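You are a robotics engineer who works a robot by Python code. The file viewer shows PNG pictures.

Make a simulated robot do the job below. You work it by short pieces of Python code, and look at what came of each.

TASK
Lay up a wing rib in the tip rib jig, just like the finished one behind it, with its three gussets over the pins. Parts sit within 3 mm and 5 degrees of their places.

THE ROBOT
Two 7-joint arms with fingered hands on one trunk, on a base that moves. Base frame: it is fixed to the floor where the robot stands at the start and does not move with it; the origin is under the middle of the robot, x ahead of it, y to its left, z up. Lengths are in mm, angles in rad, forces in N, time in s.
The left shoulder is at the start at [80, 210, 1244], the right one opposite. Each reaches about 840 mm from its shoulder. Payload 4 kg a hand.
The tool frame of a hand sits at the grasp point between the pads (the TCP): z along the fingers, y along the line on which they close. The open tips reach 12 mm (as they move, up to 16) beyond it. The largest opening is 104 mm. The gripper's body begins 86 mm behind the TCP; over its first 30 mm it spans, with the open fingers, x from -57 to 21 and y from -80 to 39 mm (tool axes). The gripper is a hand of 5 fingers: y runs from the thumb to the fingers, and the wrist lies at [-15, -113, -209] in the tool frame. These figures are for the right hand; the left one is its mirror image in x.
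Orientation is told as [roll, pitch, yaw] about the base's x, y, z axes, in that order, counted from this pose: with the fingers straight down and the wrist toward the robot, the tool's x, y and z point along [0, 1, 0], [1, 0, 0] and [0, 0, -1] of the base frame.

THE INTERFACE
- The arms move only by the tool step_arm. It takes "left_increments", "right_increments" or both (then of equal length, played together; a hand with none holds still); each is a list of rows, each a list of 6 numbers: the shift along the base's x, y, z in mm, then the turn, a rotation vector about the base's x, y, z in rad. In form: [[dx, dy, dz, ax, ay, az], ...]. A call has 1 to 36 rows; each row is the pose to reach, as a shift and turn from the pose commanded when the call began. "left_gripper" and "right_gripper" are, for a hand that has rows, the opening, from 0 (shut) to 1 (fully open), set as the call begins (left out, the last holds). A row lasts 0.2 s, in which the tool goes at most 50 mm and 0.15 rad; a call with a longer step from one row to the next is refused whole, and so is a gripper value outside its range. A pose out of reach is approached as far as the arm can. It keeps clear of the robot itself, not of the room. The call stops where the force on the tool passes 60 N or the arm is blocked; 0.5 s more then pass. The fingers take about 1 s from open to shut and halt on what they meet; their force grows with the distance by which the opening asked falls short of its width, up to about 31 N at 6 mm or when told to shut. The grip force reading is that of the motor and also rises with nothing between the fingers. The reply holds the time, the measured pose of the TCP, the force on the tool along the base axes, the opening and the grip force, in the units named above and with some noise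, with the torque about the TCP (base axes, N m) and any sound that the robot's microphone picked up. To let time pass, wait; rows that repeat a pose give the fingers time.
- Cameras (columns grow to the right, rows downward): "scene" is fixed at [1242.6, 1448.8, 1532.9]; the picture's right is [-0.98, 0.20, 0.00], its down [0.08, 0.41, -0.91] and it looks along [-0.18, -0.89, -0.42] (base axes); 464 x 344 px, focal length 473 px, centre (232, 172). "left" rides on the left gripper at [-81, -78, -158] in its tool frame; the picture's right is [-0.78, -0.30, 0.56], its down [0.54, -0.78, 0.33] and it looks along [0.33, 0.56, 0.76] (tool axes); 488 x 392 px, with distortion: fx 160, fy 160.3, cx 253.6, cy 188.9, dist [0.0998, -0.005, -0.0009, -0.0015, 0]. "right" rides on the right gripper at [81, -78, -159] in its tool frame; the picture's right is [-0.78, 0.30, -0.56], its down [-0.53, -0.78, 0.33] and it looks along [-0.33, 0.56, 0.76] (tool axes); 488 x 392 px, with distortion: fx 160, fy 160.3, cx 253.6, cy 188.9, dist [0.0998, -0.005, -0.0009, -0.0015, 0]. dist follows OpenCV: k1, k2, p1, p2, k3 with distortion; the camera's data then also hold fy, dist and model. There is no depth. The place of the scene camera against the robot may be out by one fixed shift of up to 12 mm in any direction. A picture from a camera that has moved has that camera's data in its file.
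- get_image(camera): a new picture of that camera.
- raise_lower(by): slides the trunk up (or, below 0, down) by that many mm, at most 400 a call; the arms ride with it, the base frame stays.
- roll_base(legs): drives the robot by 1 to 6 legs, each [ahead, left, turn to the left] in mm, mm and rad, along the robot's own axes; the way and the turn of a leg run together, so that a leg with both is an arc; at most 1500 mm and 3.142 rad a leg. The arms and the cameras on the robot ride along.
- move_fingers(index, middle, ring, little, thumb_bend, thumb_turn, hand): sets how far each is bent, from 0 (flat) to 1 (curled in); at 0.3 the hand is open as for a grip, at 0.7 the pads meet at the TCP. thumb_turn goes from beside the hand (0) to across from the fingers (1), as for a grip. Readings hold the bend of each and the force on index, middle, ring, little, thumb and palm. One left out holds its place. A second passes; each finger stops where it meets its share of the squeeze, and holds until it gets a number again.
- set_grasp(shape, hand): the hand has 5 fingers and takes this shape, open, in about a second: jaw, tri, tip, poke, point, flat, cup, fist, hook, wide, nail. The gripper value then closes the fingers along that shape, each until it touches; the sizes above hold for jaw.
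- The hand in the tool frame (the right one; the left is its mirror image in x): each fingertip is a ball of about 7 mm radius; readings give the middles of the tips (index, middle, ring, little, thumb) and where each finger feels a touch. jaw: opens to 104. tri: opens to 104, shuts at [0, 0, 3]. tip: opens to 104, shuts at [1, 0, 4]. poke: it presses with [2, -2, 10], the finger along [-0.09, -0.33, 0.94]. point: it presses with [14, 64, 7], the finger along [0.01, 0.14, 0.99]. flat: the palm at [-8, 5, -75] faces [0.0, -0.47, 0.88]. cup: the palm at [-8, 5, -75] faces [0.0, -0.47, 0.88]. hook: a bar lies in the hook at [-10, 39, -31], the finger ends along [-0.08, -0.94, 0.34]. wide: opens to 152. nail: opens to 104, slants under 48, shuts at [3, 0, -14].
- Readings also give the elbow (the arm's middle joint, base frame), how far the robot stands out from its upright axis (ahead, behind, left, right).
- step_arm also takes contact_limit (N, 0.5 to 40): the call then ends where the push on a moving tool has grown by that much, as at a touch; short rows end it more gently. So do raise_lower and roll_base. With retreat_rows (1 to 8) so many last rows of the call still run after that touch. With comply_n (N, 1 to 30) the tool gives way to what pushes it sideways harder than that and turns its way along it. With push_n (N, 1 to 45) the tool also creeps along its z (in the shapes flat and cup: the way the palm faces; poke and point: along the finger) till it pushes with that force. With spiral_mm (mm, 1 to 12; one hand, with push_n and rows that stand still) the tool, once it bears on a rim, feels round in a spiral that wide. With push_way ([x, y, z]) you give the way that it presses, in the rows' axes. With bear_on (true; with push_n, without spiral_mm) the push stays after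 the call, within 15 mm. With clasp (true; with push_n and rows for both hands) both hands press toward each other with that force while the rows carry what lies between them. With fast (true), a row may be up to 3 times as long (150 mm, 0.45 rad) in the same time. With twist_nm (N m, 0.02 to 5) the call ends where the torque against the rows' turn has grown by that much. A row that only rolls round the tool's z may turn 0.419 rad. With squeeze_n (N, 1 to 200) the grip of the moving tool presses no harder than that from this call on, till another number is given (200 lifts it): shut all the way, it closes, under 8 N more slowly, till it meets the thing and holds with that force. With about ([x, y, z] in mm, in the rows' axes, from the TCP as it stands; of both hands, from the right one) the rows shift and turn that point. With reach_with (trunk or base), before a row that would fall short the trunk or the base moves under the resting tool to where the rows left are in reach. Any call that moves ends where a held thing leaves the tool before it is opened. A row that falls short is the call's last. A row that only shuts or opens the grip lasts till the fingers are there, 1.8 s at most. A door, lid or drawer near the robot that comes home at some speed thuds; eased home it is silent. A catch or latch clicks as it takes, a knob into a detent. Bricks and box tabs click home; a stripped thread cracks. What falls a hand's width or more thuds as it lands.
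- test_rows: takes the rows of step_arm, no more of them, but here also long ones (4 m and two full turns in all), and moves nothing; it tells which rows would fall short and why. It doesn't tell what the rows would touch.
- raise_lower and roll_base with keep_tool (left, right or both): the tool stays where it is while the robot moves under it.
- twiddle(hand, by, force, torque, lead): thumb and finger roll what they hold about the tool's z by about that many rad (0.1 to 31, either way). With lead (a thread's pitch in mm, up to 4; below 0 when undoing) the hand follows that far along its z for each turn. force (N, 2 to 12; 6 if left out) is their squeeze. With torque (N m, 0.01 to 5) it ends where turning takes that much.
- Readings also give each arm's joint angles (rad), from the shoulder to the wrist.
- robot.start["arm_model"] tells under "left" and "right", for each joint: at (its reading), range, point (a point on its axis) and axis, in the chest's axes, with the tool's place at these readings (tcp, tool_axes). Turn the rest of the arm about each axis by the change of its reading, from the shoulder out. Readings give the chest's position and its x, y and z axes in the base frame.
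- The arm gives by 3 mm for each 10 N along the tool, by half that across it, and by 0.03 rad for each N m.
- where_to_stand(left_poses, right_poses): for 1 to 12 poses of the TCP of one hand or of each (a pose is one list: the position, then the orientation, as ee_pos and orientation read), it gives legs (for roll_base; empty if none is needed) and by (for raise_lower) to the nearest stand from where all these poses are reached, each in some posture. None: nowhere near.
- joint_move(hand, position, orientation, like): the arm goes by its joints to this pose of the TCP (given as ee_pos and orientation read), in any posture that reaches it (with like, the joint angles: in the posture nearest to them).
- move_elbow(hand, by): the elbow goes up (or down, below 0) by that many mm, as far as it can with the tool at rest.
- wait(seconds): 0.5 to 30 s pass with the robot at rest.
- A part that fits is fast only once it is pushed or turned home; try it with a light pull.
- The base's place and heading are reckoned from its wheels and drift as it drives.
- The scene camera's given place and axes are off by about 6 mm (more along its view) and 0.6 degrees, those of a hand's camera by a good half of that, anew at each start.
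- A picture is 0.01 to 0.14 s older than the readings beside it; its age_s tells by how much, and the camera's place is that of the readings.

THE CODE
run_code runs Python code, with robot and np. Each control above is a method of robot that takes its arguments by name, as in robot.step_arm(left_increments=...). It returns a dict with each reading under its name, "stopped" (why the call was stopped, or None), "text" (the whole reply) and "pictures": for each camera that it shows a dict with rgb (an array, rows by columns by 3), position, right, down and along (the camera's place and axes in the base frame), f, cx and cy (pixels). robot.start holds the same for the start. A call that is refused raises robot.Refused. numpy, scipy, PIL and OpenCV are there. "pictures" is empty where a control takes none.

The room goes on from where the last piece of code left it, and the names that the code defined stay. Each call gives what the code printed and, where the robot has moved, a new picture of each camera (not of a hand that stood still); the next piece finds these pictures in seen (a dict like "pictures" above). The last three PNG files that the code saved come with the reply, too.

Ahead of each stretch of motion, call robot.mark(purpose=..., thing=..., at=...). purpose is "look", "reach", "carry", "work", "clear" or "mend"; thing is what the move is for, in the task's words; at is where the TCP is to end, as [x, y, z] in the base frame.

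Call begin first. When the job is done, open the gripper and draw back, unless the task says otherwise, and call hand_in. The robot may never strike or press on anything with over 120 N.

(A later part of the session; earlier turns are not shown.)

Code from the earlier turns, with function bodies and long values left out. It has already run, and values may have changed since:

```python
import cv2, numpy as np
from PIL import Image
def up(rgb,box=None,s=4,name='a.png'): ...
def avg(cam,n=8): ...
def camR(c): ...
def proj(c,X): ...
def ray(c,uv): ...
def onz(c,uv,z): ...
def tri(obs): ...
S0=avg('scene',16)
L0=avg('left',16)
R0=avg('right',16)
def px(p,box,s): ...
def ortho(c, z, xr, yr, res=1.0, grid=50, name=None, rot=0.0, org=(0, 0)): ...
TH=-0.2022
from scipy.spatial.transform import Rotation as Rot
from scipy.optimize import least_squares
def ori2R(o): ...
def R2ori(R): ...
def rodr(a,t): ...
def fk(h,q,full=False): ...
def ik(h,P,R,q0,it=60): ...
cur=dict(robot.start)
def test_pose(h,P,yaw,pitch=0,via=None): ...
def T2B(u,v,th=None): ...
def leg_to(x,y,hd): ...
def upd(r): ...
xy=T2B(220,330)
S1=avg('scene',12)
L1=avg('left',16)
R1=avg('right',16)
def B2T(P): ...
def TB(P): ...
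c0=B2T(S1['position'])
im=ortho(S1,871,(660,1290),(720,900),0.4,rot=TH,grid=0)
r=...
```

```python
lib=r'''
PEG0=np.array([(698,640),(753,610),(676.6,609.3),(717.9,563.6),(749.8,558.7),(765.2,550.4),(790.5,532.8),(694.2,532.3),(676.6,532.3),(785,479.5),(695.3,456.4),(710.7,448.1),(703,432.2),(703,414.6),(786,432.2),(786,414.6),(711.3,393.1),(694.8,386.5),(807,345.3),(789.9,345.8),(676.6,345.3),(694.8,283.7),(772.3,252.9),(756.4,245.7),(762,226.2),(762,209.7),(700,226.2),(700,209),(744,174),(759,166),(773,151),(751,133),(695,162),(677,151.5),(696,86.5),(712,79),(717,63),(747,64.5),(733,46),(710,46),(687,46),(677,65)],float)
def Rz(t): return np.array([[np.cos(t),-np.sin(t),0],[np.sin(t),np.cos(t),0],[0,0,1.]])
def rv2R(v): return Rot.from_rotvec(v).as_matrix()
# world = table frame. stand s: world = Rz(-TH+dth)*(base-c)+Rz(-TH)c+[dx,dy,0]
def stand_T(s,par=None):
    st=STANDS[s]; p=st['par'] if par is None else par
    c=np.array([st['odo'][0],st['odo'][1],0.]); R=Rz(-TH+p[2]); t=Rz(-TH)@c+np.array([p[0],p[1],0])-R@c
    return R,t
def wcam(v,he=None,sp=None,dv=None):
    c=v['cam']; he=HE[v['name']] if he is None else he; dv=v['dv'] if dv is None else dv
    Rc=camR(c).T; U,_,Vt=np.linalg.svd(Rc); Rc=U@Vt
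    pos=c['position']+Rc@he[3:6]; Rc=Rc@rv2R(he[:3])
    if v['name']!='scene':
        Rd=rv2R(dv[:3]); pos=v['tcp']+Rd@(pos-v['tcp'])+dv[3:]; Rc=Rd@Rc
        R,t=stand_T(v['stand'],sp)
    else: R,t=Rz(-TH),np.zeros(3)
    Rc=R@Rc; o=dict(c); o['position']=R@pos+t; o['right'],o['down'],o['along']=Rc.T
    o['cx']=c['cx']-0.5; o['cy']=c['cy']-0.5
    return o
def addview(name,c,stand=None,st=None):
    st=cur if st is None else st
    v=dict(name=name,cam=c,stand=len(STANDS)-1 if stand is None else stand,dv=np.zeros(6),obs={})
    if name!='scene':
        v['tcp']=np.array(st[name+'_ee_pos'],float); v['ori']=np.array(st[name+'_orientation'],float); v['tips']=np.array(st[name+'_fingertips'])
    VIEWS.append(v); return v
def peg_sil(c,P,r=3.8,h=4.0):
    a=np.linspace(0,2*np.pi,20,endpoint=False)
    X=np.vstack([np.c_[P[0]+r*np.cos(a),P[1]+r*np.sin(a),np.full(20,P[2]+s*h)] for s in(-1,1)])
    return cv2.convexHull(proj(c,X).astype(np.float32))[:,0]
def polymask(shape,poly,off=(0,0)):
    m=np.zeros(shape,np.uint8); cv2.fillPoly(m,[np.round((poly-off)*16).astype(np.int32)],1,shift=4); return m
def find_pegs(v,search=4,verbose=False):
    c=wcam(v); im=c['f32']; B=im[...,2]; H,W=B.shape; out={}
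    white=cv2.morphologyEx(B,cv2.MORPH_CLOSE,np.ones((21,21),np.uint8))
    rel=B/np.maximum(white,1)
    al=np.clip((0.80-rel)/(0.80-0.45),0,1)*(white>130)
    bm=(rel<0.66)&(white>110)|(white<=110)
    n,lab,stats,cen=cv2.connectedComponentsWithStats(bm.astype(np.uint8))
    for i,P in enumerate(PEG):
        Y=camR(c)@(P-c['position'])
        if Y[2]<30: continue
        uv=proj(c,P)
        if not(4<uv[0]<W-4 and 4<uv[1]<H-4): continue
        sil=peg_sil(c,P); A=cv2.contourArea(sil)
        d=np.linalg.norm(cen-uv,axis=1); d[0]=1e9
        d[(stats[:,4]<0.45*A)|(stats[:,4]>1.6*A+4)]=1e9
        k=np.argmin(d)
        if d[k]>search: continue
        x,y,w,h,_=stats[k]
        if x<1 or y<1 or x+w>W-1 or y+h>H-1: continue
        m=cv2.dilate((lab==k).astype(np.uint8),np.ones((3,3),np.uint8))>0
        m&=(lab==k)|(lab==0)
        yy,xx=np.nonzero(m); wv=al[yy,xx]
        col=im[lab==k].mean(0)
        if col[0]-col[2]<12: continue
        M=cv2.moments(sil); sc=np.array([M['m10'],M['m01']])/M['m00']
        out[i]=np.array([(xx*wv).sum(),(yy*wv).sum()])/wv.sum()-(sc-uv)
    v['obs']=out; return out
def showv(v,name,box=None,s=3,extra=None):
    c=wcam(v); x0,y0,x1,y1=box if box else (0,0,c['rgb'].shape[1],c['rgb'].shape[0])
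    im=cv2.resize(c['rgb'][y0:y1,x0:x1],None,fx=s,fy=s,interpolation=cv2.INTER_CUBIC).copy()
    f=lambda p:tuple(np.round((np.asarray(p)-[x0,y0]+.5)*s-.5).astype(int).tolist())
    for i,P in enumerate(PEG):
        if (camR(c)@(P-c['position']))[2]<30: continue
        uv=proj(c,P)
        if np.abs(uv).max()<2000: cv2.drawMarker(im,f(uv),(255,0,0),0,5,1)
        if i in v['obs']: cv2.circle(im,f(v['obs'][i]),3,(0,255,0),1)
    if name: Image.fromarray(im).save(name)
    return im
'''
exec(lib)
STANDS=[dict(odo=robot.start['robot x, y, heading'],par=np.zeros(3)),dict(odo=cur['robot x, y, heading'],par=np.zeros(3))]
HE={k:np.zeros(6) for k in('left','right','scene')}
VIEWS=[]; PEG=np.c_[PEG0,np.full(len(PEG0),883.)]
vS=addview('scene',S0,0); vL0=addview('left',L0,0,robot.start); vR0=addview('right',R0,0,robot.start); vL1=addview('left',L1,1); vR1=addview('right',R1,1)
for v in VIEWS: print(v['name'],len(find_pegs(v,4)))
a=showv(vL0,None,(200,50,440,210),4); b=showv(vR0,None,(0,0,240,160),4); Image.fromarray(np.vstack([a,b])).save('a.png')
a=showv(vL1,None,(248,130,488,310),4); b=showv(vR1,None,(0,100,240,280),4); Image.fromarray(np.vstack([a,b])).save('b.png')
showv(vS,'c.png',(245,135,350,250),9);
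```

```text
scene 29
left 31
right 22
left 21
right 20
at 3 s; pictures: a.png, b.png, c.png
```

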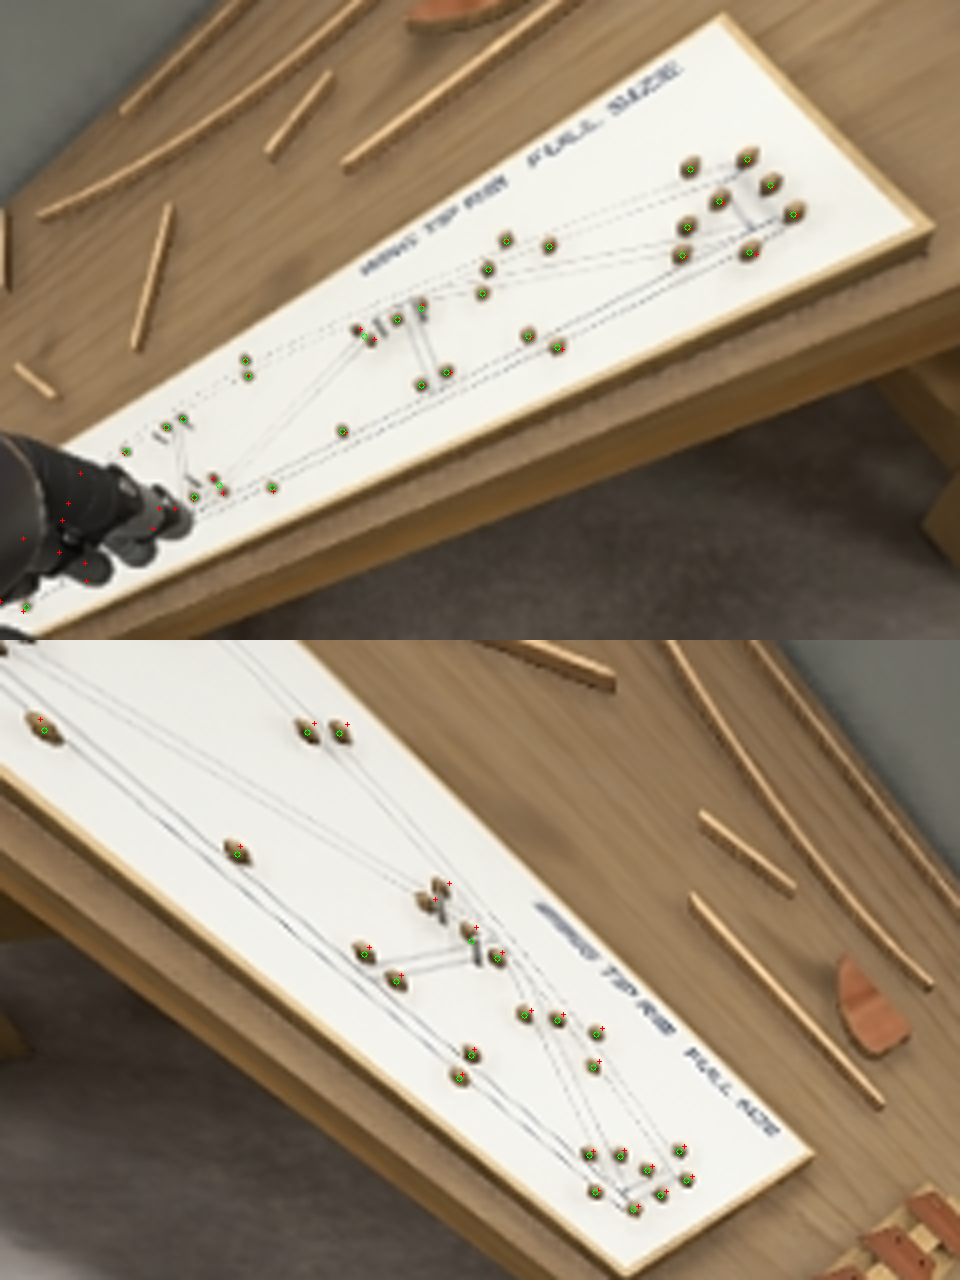

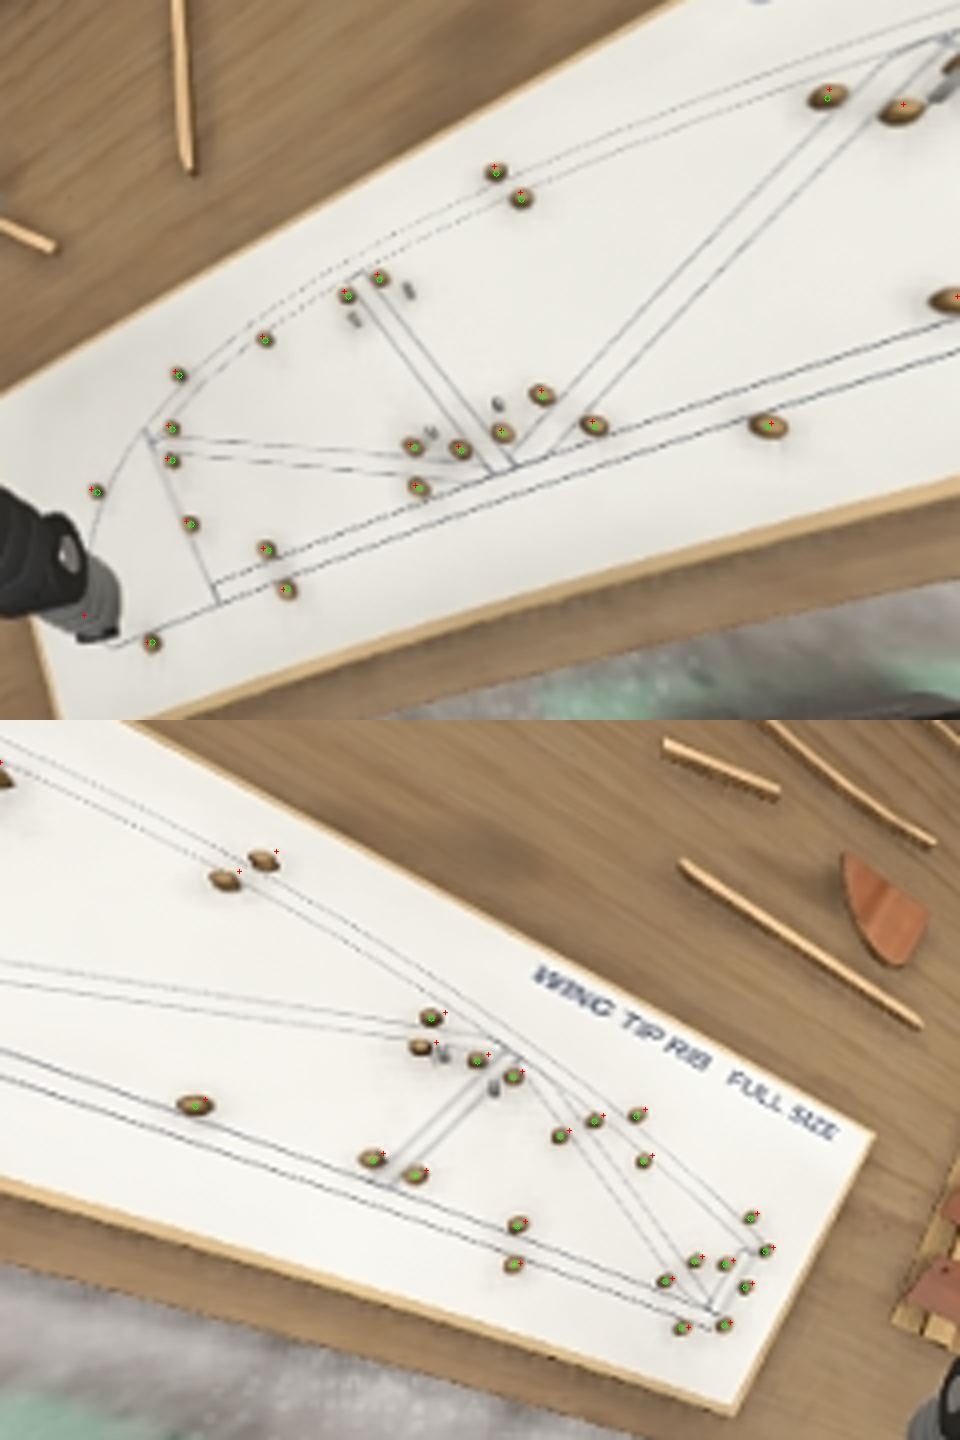

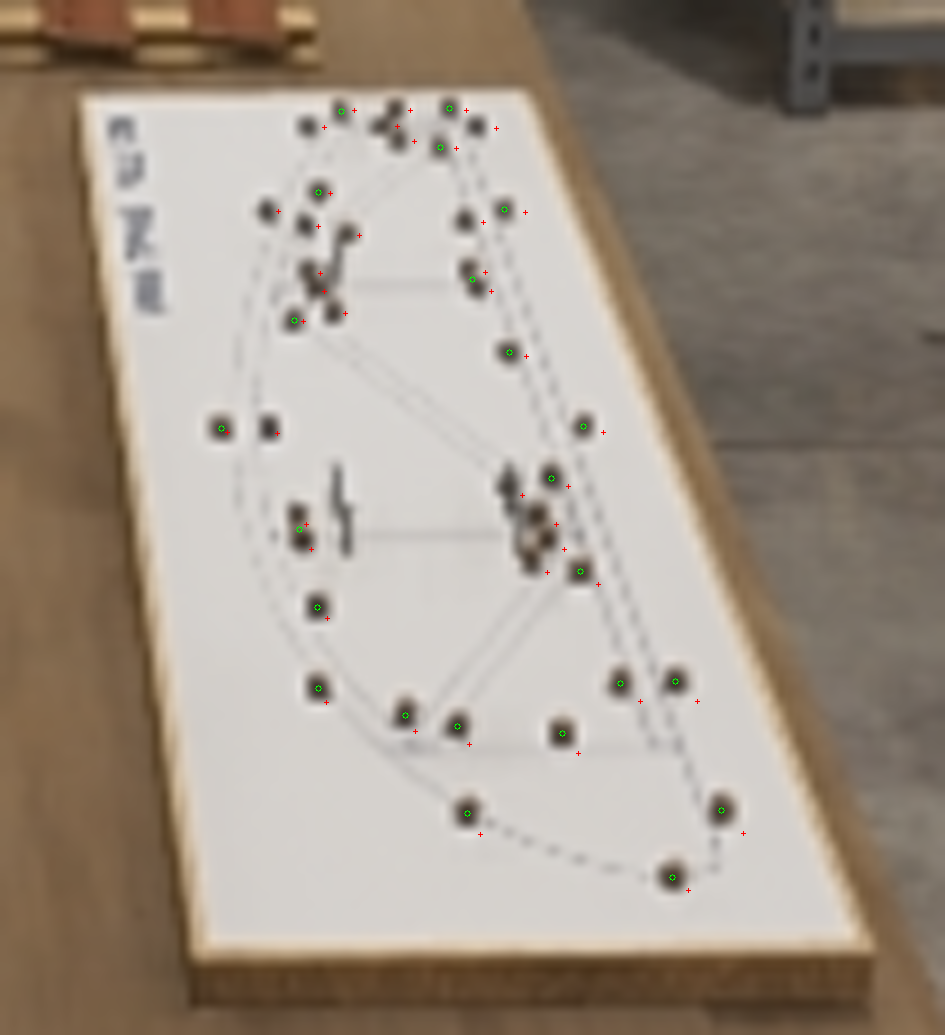

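```python
lib2=r'''
def clean_obs(v,gap=1.3):
    c=wcam(v); sils=[peg_sil(c,P) for P in PEG]+[peg_sil(c,[p[0],p[1],PEG[0,2]+9],1.5,13) for p in PINS]
    for i in list(v['obs']):
        for j,s in enumerate(sils):
            if j==i or np.linalg.norm(s.mean(0)-sils[i].mean(0))>60: continue
            if max(cv2.pointPolygonTest(s.reshape(-1,1,2),(float(p[0]),float(p[1])),True) for p in sils[i])>-gap:
                del v['obs'][i]; break
XP={}   # extra points: name -> xyz ; v['xobs'][name]=uv
ZPRI=[]
def BA(ref,verbose=True,loss='soft_l1'):
    global PEG
    vs=[v for v in VIEWS if len(v['obs'])+len(v.get('xobs',{}))>0]
    n=len(PEG); names=['left','right','scene']; xs=list(XP)
    x0=np.r_[PEG[:,:2].ravel(),PEG[0,2],np.concatenate([HE[k] for k in names]),np.concatenate([s['par'] for s in STANDS]),np.concatenate([v['dv'] for v in vs]),np.array([XP[k] for k in xs]).ravel()]
    o1=2*n+1; o2=o1+18; o3=o2+3*len(STANDS); o4=o3+6*len(vs)
    def res(x,split=False):
        Pg=np.c_[x[:2*n].reshape(-1,2),np.full(n,x[2*n])]; out=[]; pri=[]
        xp=dict(zip(xs,x[o4:].reshape(-1,3)))
        for k,v in enumerate(vs):
            j=names.index(v['name']); s=v['stand']
            c=wcam(v,x[o1+6*j:o1+6*j+6],x[o2+3*s:o2+3*s+3],x[o3+6*k:o3+6*k+6])
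            X=[Pg[i] for i in v['obs']]+[xp[a] for a in v.get('xobs',{})]
            U=list(v['obs'].values())+list(v.get('xobs',{}).values())
            wv=np.r_[np.full(len(v['obs']),1/0.2),np.full(len(v.get('xobs',{})),1/0.5)]
            e=(proj(c,np.array(X))-np.array(U))
            if split: out.append(e)
            else:
                e=(e*wv[:,None]).ravel(); out.append(np.sign(e)*np.sqrt(2*4*(np.sqrt(1+e*e/4)-1)))
            pri.append(x[o3+6*k:o3+6*k+6]/np.r_[[0.0013]*3,[0.5]*3])
        if split: return out
        for j,k in enumerate(names): pri.append(x[o1+6*j:o1+6*j+6]/(np.r_[[0.01]*3,[8]*3] if k=='scene' else np.r_[[0.006]*3,[3]*3]))
        for s in range(len(STANDS)): pri.append(x[o2+3*s:o2+3*s+3]/(np.array([.01,.01,1e-5]) if s==ref else np.array([15,15,0.02])))
        pri.append((Pg[:,:2]-PEG0).ravel()/30)
        if ZPRI: pri.append([(x[2*n]-ZPRI[0])/ZPRI[1]])
        return np.concatenate(out+pri)
    from scipy.sparse import lil_matrix
    x=x0.copy()
    for it in range(8):
        r0=res(x); J=np.empty((len(r0),len(x)))
        for i in range(len(x)):
            d=np.zeros(len(x)); d[i]=1e-5; J[:,i]=(res(x+d)-r0)/1e-5
        dx=np.linalg.solve(J.T@J+1e-9*np.eye(len(x)),-J.T@r0); st=1
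        while (res(x+st*dx)**2).sum()>(r0**2).sum() and st>0.02: st/=2
        x=x+st*dx
        if (r0**2).sum()-(res(x)**2).sum()<0.05: break
    sd=np.sqrt(np.diag(np.linalg.inv(J.T@J)))
    PEG=np.c_[x[:2*n].reshape(-1,2),np.full(n,x[2*n])]
    for j,k in enumerate(names): HE[k]=x[o1+6*j:o1+6*j+6].copy()
    for s,S in enumerate(STANDS): S['par']=x[o2+3*s:o2+3*s+3].copy()
    for k,v in enumerate(vs): v['dv']=x[o3+6*k:o3+6*k+6].copy()
    for a,p in zip(xs,x[o4:].reshape(-1,3)): XP[a]=p.copy()
    if verbose:
        np.set_printoptions(precision=4,suppress=True,linewidth=150)
        print('peg z %.1f +-%.1f'%(x[2*n],sd[2*n]))
        for j,k in enumerate(names): print(k,'rot mrad',np.round(HE[k][:3]*1e3,1),'t',np.round(HE[k][3:],1),'sd',np.round(sd[o1+6*j:o1+6*j+3]*1e3,1),np.round(sd[o1+6*j+3:o1+6*j+6],1))
        for s,S in enumerate(STANDS): print('stand',s,np.round(S['par'],4),np.round(sd[o2+3*s:o2+3*s+3],4))
        for v,e in zip(vs,res(x,True)): print([id(w) for w in VIEWS].index(id(v)),v['name'],len(e),'rms %.2f max %.2f'%(np.sqrt((e**2).mean()),np.abs(e).max()),np.round(v['dv'][:3]*1e3,1),np.round(v['dv'][3:],1))
'''
exec(lib2)
PINS=np.array([(770,437),(770,408),(712,437),(712,409),(757,238),(751,211)],float)
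for v in VIEWS: find_pegs(v,5); clean_obs(v)
BA(1)
for v in VIEWS: find_pegs(v,2); clean_obs(v)
BA(1)
print(np.round(PEG,1))
```

```text
peg z 884.1 +-3.1
left rot mrad [-0.6 -3.9  0.9] t [ 3.5 -1.   1.5] sd [3.3 2.3 3.2] [2.1 2.2 2.1]
right rot mrad [0.8 4.  3.5] t [ 0.3 -2.4 -2.5] sd [2.9 3.3 2.8] [2.3 2.2 2.2]
scene rot mrad [2.4 1.5 8.2] t [ 4.   3.4 -3.9] sd [1.9 3.2 3.9] [5.1 4.2 7.2]
stand 0 [-0.4936  0.7546  0.0021] [1.7999 1.9969 0.0017]
stand 1 [ 0. -0. -0.] [0.01 0.01 0.  ]
0 scene 17 rms 0.08 max 0.17 [0. 0. 0.] [0. 0. 0.]
1 left 21 rms 0.07 max 0.16 [ 0.1 -0.   0.2] [-0.  0.  0.]
2 right 21 rms 0.08 max 0.20 [-0.2 -0.  -0.4] [ 0.  -0.   0.1]
3 left 21 rms 0.04 max 0.09 [ 0.2 -0.1 -0.1] [ 0.  -0.1 -0.1]
4 right 22 rms 0.06 max 0.18 [ 0.2 -0.1  0.2] [-0.   0.1 -0. ]
peg z 884.2 +-3.1
left rot mrad [-0.9 -3.8  1. ] t [ 3.4 -1.1  1.4] sd [3.3 2.3 3.2] [2.1 2.2 2.1]
right rot mrad [0.8 3.8 3.4] t [ 0.3 -2.4 -2.6] sd [2.9 3.3 2.8] [2.4 2.2 2.2]
scene rot mrad [3.  1.7 8.1] t [ 3.8  4.1 -3.8] sd [2.  3.2 3.9] [5.2 4.3 7.2]
stand 0 [-0.3701  0.7069  0.0023] [1.8064 2.0038 0.0017]
stand 1 [ 0. -0. -0.] [0.01 0.01 0.  ]
0 scene 16 rms 0.07 max 0.16 [0. 0. 0.] [0. 0. 0.]
1 left 19 rms 0.07 max 0.17 [ 0.1 -0.   0.3] [-0.  0.  0.]
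2 right 20 rms 0.08 max 0.18 [-0.2 -0.  -0.4] [ 0.  -0.   0.1]
3 left 21 rms 0.04 max 0.09 [ 0.2 -0.1 -0.2] [ 0.  -0.1 -0.1]
4 right 21 rms 0.07 max 0.17 [ 0.2 -0.1  0.2] [-0.   0.1 -0. ]
[[697.3 640.1 884.2]
 [750.8 604.1 884.2]
 [676.6 603.8 884.2]
 [716.4 559.  884.2]
 [747.6 554.  884.2]
 [762.4 546.4 884.2]
 [787.  529.1 884.2]
 [693.4 528.  884.2]
 [677.1 528.1 884.2]
 [782.2 477.2 884.2]
 [694.6 453.8 884.2]
 [709.5 445.8 884.2]
 [702.2 430.8 884.2]
 [702.5 413.9 884.2]
 [782.7 430.6 884.2]
 [783.  414.1 884.2]
 [709.9 393.1 884.2]
 [694.  386.4 884.2]
 [802.9 346.4 884.2]
 [786.3 347.1 884.2]
 [677.4 346.4 884.2]
 [694.2 286.  884.2]
 [769.4 256.3 884.2]
 [756.4 245.7 884.2]
 [759.5 228.9 884.2]
 [762.  209.7 884.2]
 [698.7 228.6 884.2]
 [698.9 212.2 884.2]
 [742.  177.2 884.2]
 [756.8 169.2 884.2]
 [770.2 154.  884.2]
 [748.3 136.2 884.2]
 [694.5 164.8 884.2]
 [678.  155.  884.2]
 [695.4  90.1 884.2]
 [710.4  82.  884.2]
 [715.6  66.6 884.2]
 [745.2  68.  884.2]
 [731.3  49.9 884.2]
 [708.6  49.6 884.2]
 [686.6  49.8 884.2]
 [678.1  69.3 884.2]]
at 3 s; pictures: none, as the robot has not moved
```

```python
def og(v,z,ur,vr,res=0.5,grid=50,name=None,pegs=False,polys=None):
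    im=ortho(wcam(v),z,ur,vr,res,grid).copy()
    f=lambda p:np.round(np.c_[(vr[1]-np.asarray(p)[:,1])/res,(ur[1]-np.asarray(p)[:,0])/res]*16).astype(np.int32)
    if pegs:
        for p in f(PEG): cv2.circle(im,tuple(p.tolist()),int(3.5/res*16),(255,0,0),1,cv2.LINE_AA,4)
    for q in polys or []: cv2.polylines(im,[f(q)],True,(0,255,0),1,cv2.LINE_AA,4)
    if name: Image.fromarray(im).save(name)
    return im
# board level: correlate the printed text between views
def ncc(a,b): a=a-a.mean(); b=b-b.mean(); return (a*b).sum()/np.sqrt((a*a).sum()*(b*b).sum())
for z in np.arange(876,885,1.0):
    g=[og(v,z,(810,832),(50,240),0.5,0).astype(float).mean(2) for v in (vL0,vR0,vR1)]
    print(z,round(ncc(g[0],g[1]),3),round(ncc(g[0],g[2]),3),round(ncc(g[1],g[2]),3))
og(vL1,880,(660,830),(240,660),0.27,name='a.png',pegs=True)
og(vR1,880,(660,830),(20,440),0.27,name='b.png',pegs=True)
a=og(vL1,873,(880,1350),(0,760),0.5); b=og(vR1,873,(880,1350),(0,760),0.5)
Image.fromarray(np.where(b.sum(2,keepdims=True)>0,(a//2+b//2),a).astype(np.uint8)).save('c.png')
```

```text
876.0 0.617 0.489 0.492
877.0 0.652 0.586 0.581
878.0 0.708 0.695 0.676
879.0 0.777 0.797 0.763
880.0 0.846 0.871 0.832
881.0 0.898 0.909 0.872
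882.0 0.917 0.905 0.881
883.0 0.889 0.854 0.854
884.0 0.813 0.751 0.789
at 3 s; pictures: a.png, b.png, c.png
```

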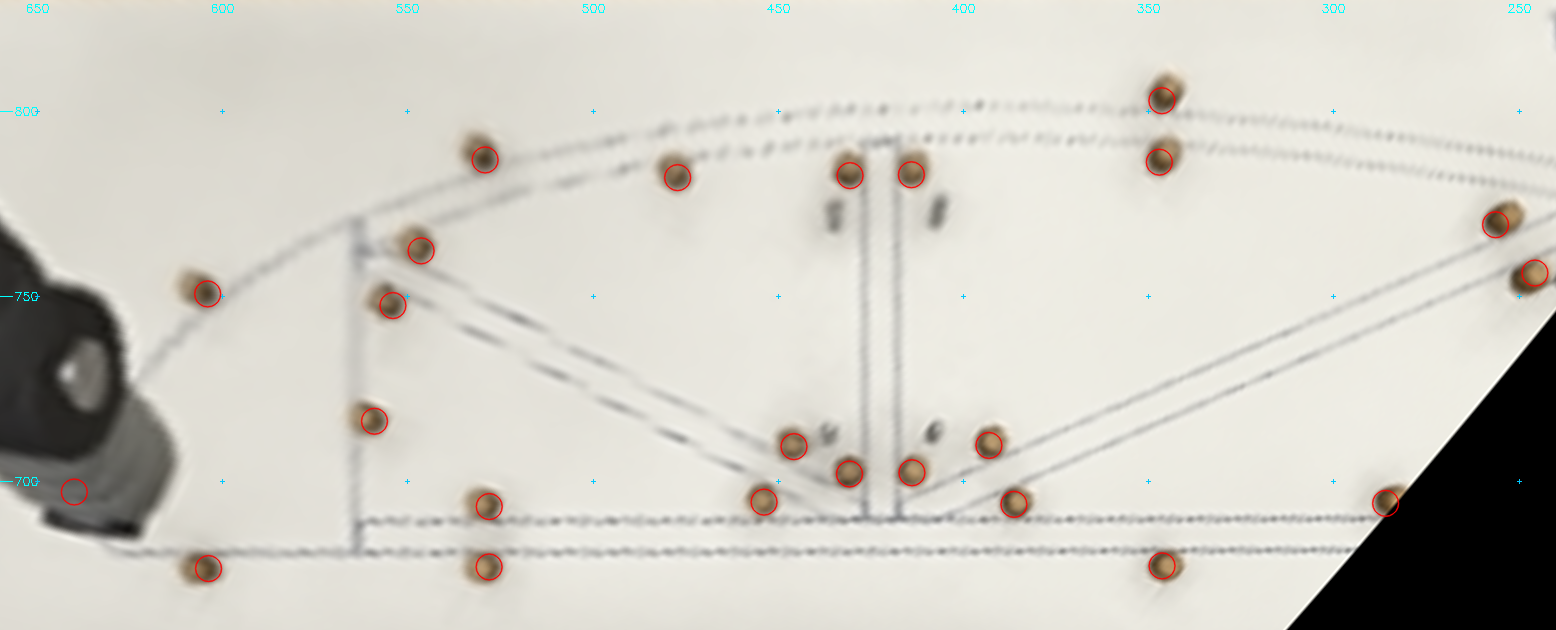

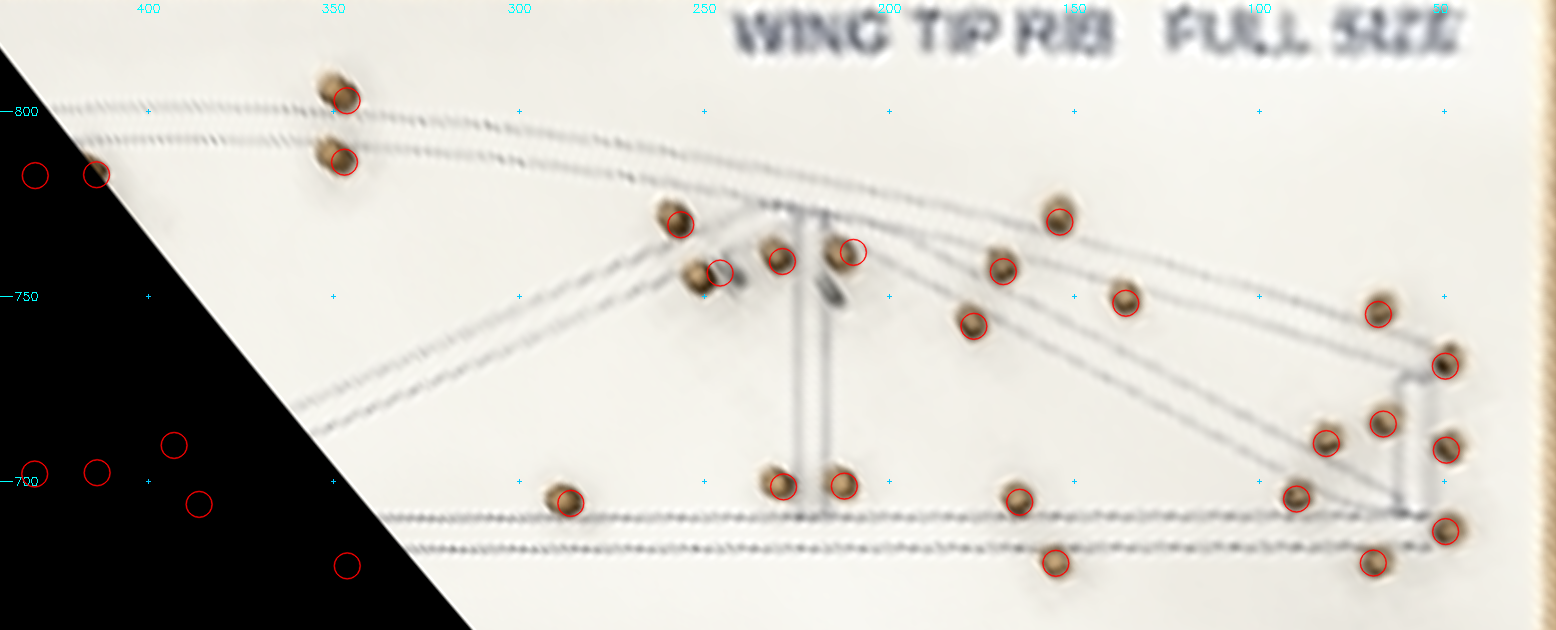

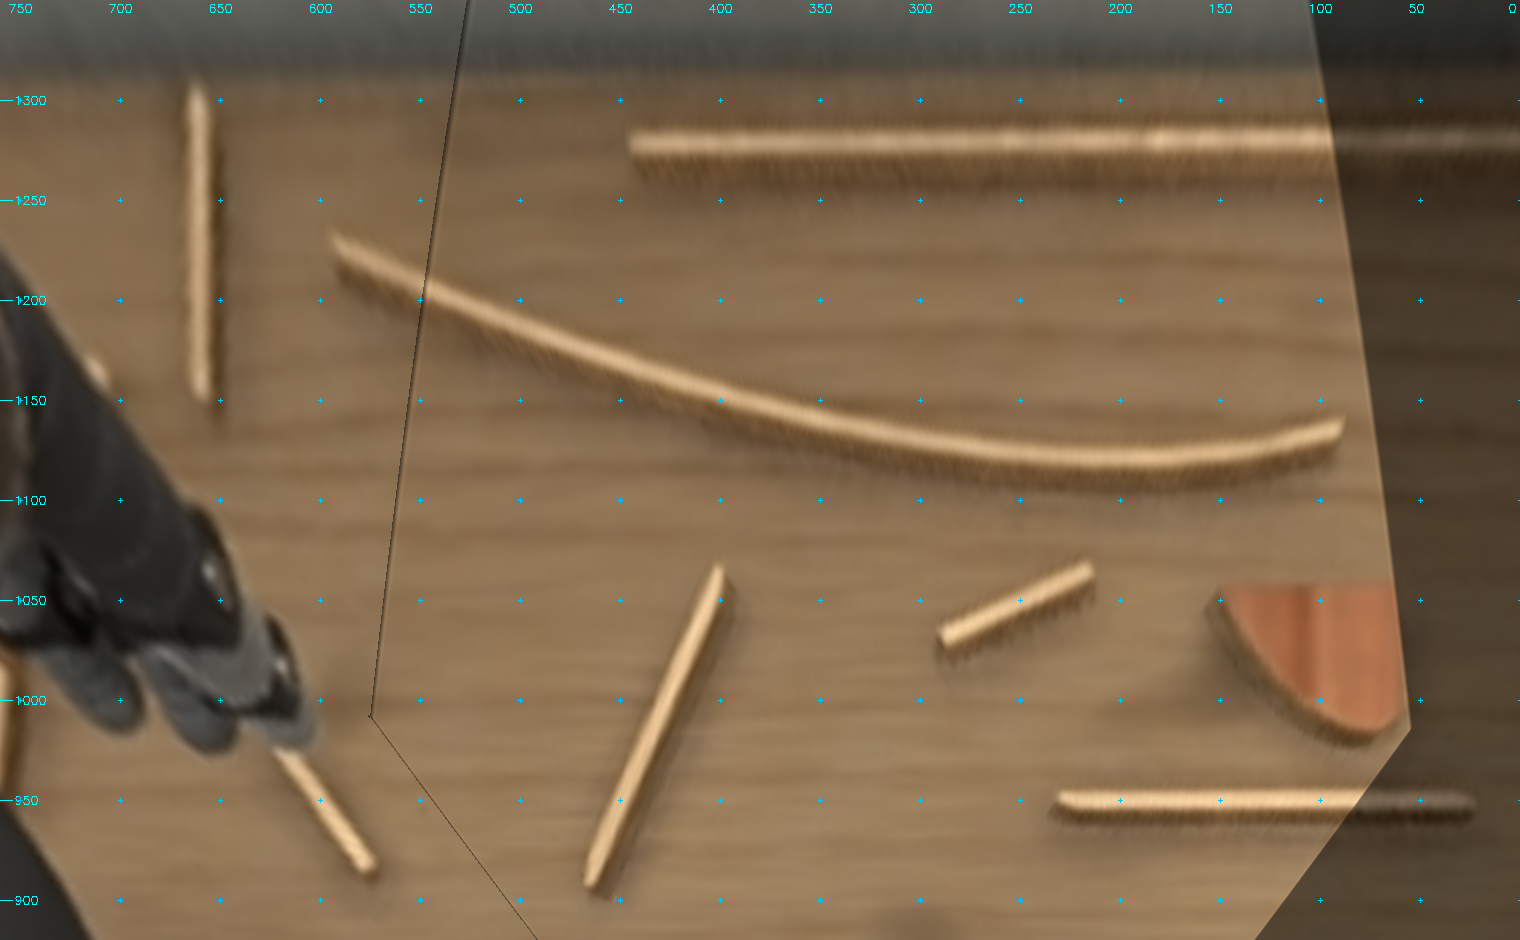

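```python
PEG[23,:2]=[754.2,249.6]; PEG[25,:2]=[759.6,212.4]; PEG[0,:2]=onz(wcam(vS),[245+672.5/9-.5,135+877.5/9-.5],PEG[0,2])[0,:2]; PEG0=PEG[:,:2].copy(); print(PEG[0])
im=S1['rgb']; g=np.clip((im.astype(float)-40)*2,0,255).astype(np.uint8)
up(g,(130,0,350,150),7,'a.png')
up(np.clip((L1['rgb'].astype(float)-40)*2,0,255).astype(np.uint8),(150,0,400,180),6,'b.png');
```

```text
[697.2362 640.2563 884.1585]
at 3 s; pictures: a.png, b.png
```

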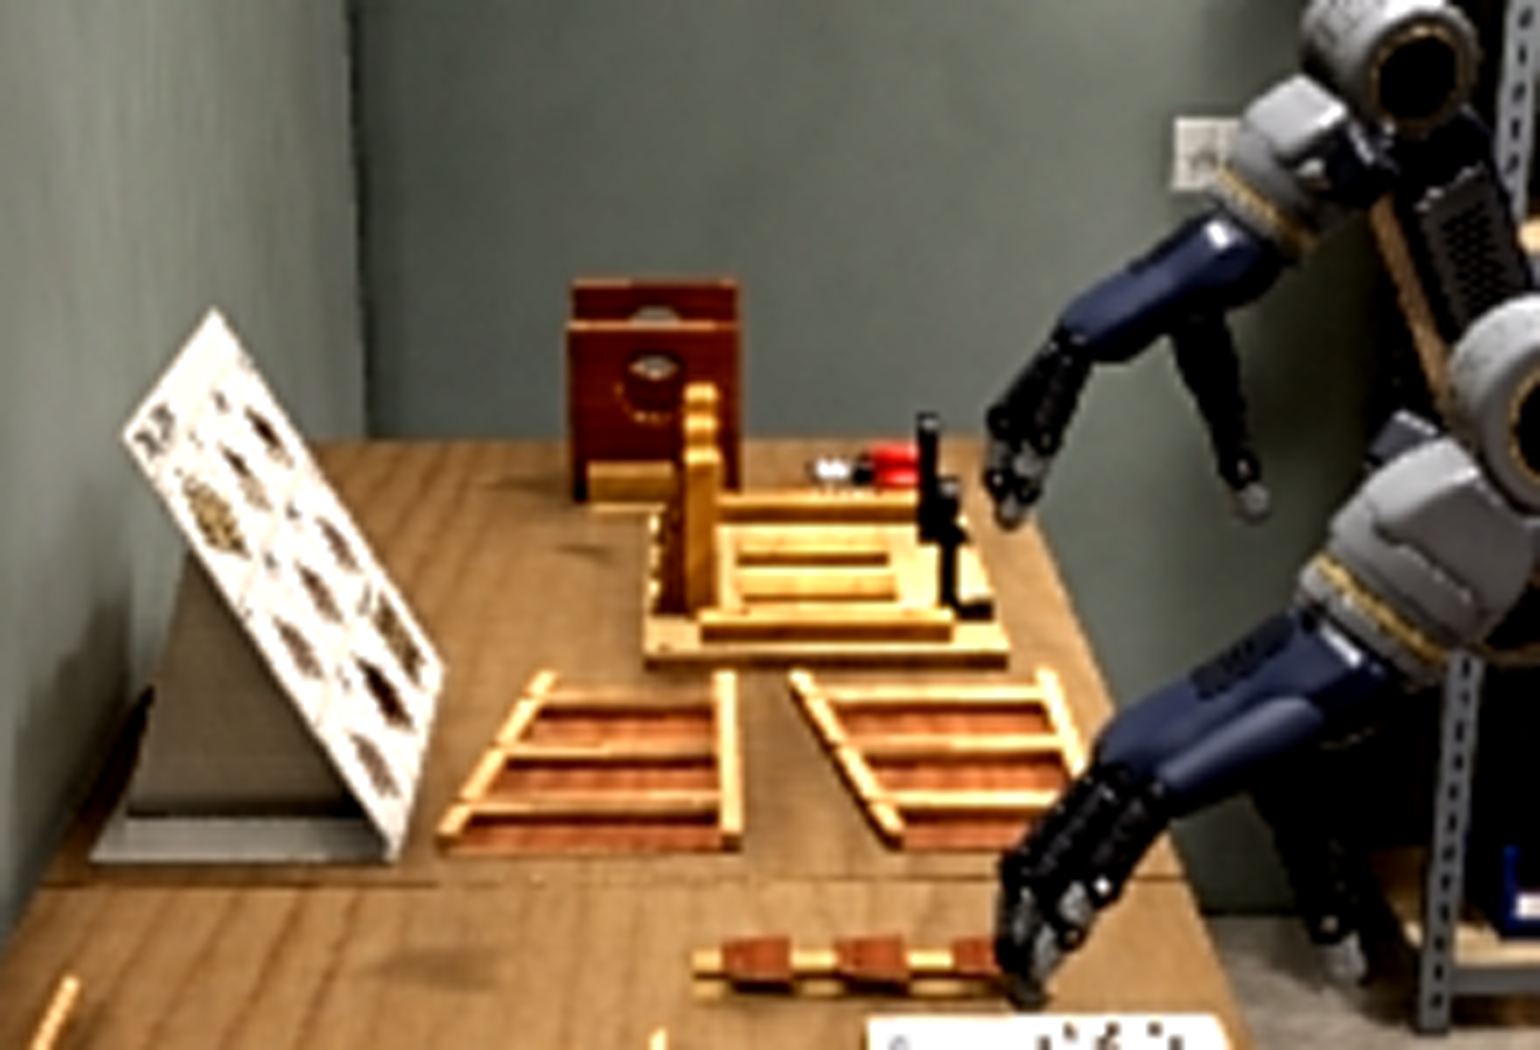

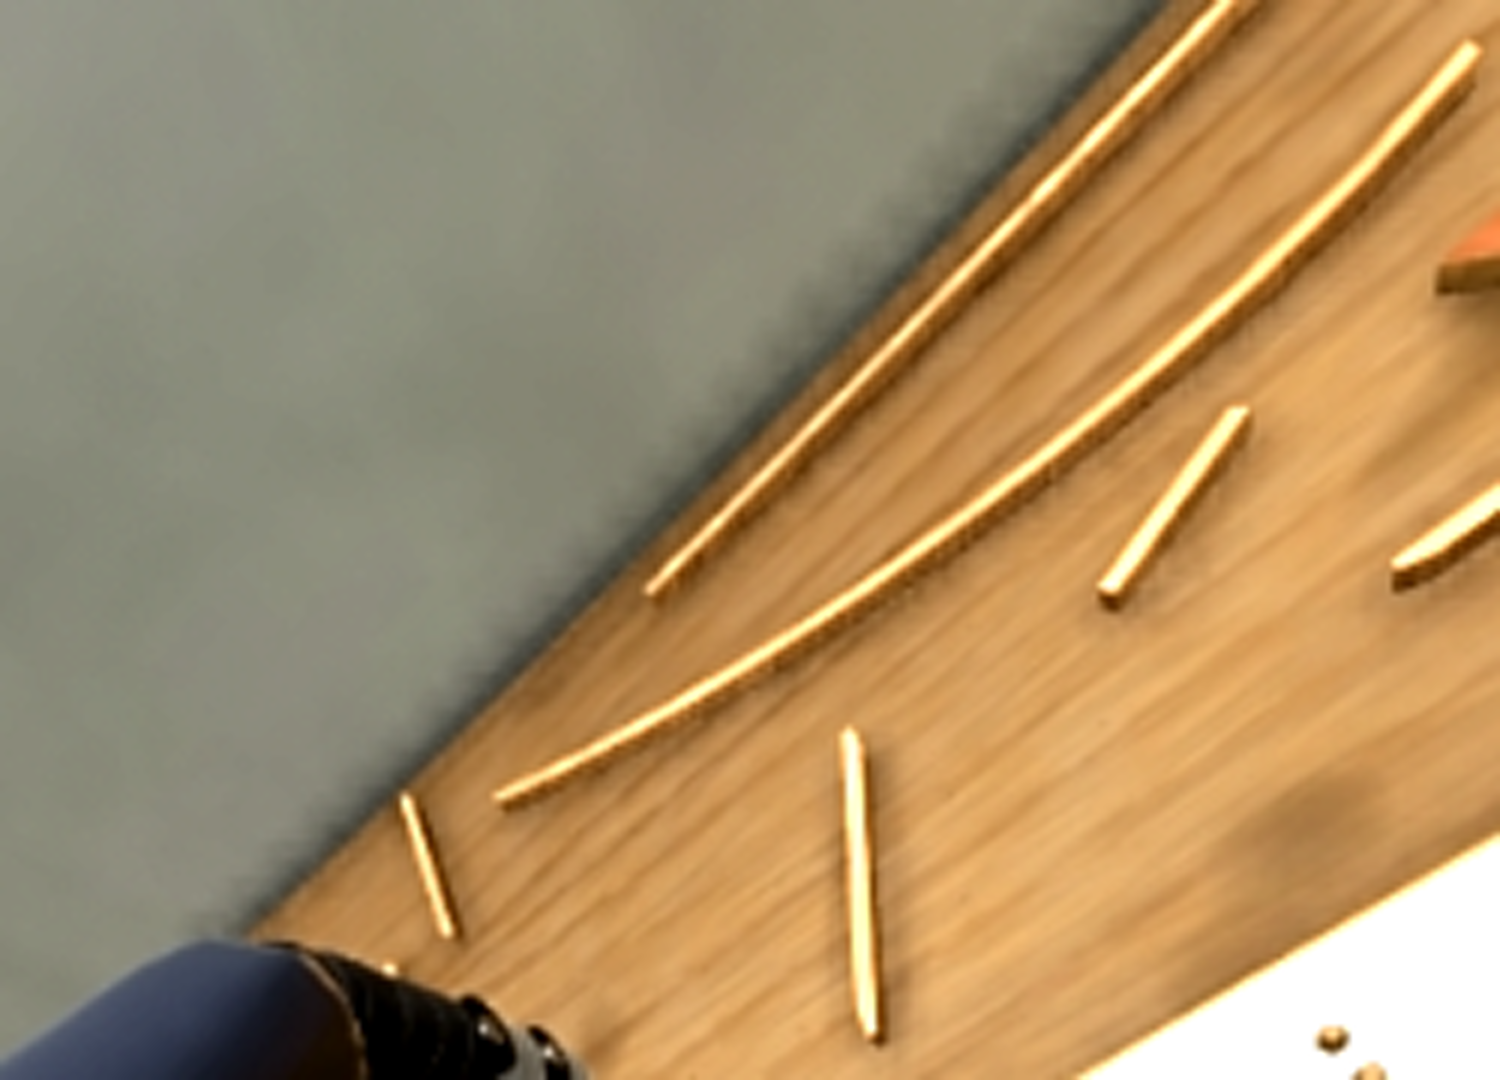

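```python
cS=wcam(vS)
f=onz(cS,px((1250,915),(130,0),7),0)[0]; print('far wall foot',f)
for p in [(352,20),(360,200),(368,430)]:
    d=ray(cS,px(p,(130,0),7))[0]; t=(f[1]-cS['position'][1])/d[1]; print(cS['position']+t*d)
print('bench back edge',onz(cS,[px((40,885),(130,0),7),(0,277),(60,195)],863))
print('bench front edge',onz(cS,[px((1190,880),(130,0),7),(381,324)],863))
up(np.clip((S1['rgb'].astype(float)-10)*2.2,0,255).astype(np.uint8),(260,60,360,150),12,'a.png');
```

```text
far wall foot [  179.0392 -2593.3908     0.    ]
[ 1344.5298 -2593.3908  1163.5701]
[ 1345.6361 -2593.3908   951.7391]
[ 1349.9676 -2593.3908   667.1899]
bench back edge [[1331.8334 -259.5424  863.    ]
 [1453.1382  787.8558  863.    ]
 [1447.7308  381.3551  863.    ]]
bench front edge [[ 625.2211 -251.774   863.    ]
 [ 626.8868  949.5768  863.    ]]
at 3 s; pictures: a.png
```

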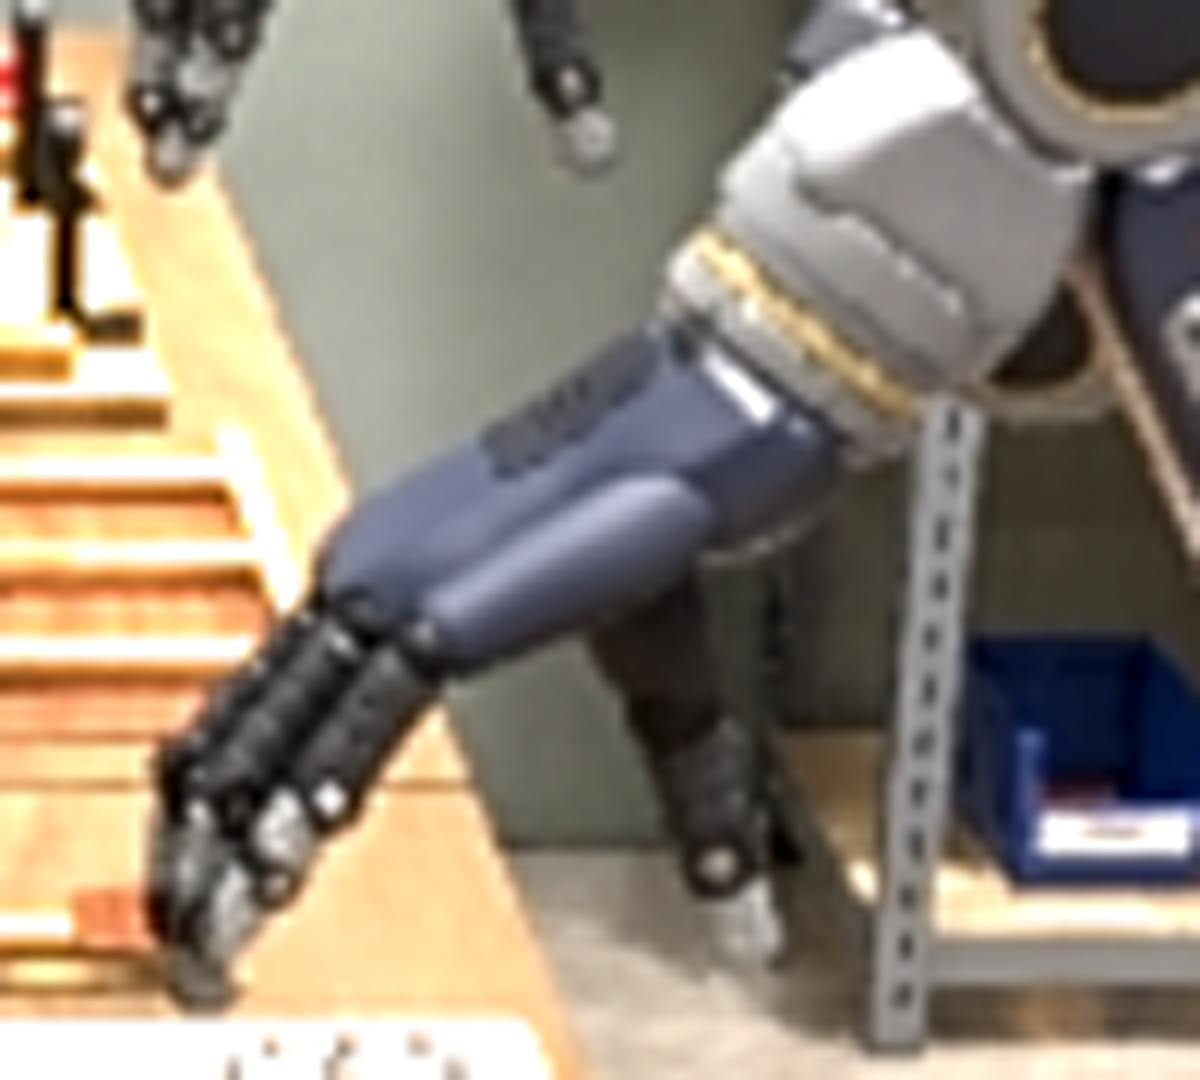

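```python
ZB=PEG[0,2]-2.6
def sample(c,X,ch=None):
    uv=proj(c,X).astype(np.float32); sh=uv.shape[:-1]; uv=uv.reshape(-1,1,2) if uv.ndim==2 else uv
    im=c['f32'].mean(2) if ch is None else c['f32'][...,ch]
    return cv2.remap(im,uv[...,0],uv[...,1],cv2.INTER_CUBIC,borderValue=np.nan).reshape(sh)
def line_pair(v,p,t,half=5,w=8.5):
    # centre offset and spacing of a printed line pair through p along t
    c=wcam(v); t=np.array(t,float); t/=np.linalg.norm(t); n=np.array([-t[1],t[0]])
    o=np.arange(-8,8.01,0.1); s=np.arange(-half,half+.1,0.5)
    X=np.array(p)[None,None]+o[:,None,None]*n+s[None,:,None]*t
    g=sample(c,np.dstack([X,np.full(X.shape[:2],ZB)]))
    if np.isnan(g).any() or g.min()<130: return None
    g=g.mean(1)
    def f(x): return x[0]+x[1]*o-x[2]*np.exp(-(o-x[4]-x[5]/2)**2/2/x[6]**2)-x[3]*np.exp(-(o-x[4]+x[5]/2)**2/2/x[6]**2)-g
    x=least_squares(f,[g.max(),0,30,30,0,w,1]).x
    return np.array(p)+x[4]*n,x[5]
top0=np.polyfit([563,529,477,422,346,222,154,68,54],[766.5,778.5,790.5,796,794.7,776,762,737,732.5],4)
pts=[]
for vv in np.arange(70,560,10.):
    for v in (vL1,vR1):
        q=line_pair(v,(np.polyval(top0,vv),vv),(np.polyval(np.polyder(top0),vv),1))
        if q is not None and 7<q[1]<10: pts.append([*q[0],q[1]])
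pts=np.array(pts); print(len(pts),pts[:,2].mean(),pts[:,1].min(),pts[:,1].max())
for dg in (3,4,5):
    TOPP=np.polyfit(pts[:,1],pts[:,0],dg); print(dg,np.std(np.polyval(TOPP,pts[:,1])-pts[:,0]),np.polyval(TOPP,[54,563]))
for i in (5,6,9,18,19,29,30,31,37,38):
    s=np.polyval(np.polyder(TOPP),PEG[i,1]); print(i,round((PEG[i,0]-np.polyval(TOPP,PEG[i,1]))/np.hypot(1,s),2))
def fitline(a,b,vs,lo=0.15,hi=0.85):
    a,b=np.array(a,float),np.array(b,float); P=[]
    for k in np.linspace(lo,hi,14):
        for v in vs:
            q=line_pair(v,a+k*(b-a),b-a)
            if q is not None and 7<q[1]<10: P.append([*q[0],q[1]])
    P=np.array(P); m=P[:,:2].mean(0); d=np.linalg.svd(P[:,:2]-m)[2][0]; d*=np.sign(d@(b-a))
    print(len(P),np.round(m,2),round(np.degrees(np.arctan2(d[1],d[0])),2),round(P[:,2].mean(),2)); return m,d
LN={}
LN['bot']=fitline((686.3,54),(685.2,563),(vL1,vR1),0.08,0.98)
LN['p1']=fitline((690,422.3),(791,422.3),(vL1,),0.35,0.65)
LN['p2']=fitline((690,220.4),(772,220.6),(vR1,),0.3,0.6)
LN['d1']=fitline((690,427),(762,563),(vL1,),0.3,0.8)
LN['d2']=fitline((690,417),(772,225),(vL1,vR1))
LN['d3']=fitline((690,62),(771,216),(vR1,),0.3,0.62)
for k,ids in dict(bot=(2,7,8,20,21,32,33,41),p1=(12,13,14,15),p2=(24,26,27),d1=(4,5,10,11),d2=(16,17,22),d3=(28,29,34,35)).items():
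    m,d=LN[k]; print(k,[round(float(np.cross(np.r_[d,0],np.r_[PEG[i,:2]-m,0])[2]),2) for i in ids])
```

```text
52 8.505661095650769 80.0814193876644 539.9305686811585
3 0.3152710907343694 [733.5462 768.8645]
4 0.21583425129415507 [731.9321 767.1631]
5 0.18826490388610517 [733.1922 766.1224]
5 -9.7
6 8.05
9 -8.11
18 8.15
19 -8.44
29 -8.49
30 8.25
31 -8.33
37 7.6
38 -0.7
11 [685.64 344.59] 90.17 8.42
14 [740.5  422.29] 0.17 8.8
14 [726.9  220.54] 0.16 7.55
14 [729.51 501.85] 62.45 8.42
20 [733.81 317.31] -65.94 8.45
14 [727.86 132.52] 62.11 8.35
bot [8.27, -8.26, 8.05, 8.28, -8.41, -8.37, 8.15, 8.33]
p1 [8.6, -8.26, 8.2, -8.34]
p2 [8.24, 8.11, -8.29]
d1 [8.08, -8.54, 8.78, -8.24]
d2 [9.04, -8.24, 7.68]
d3 [8.38, -8.39, 8.83, -8.16]
at 3 s; pictures: none, as the robot has not moved
```

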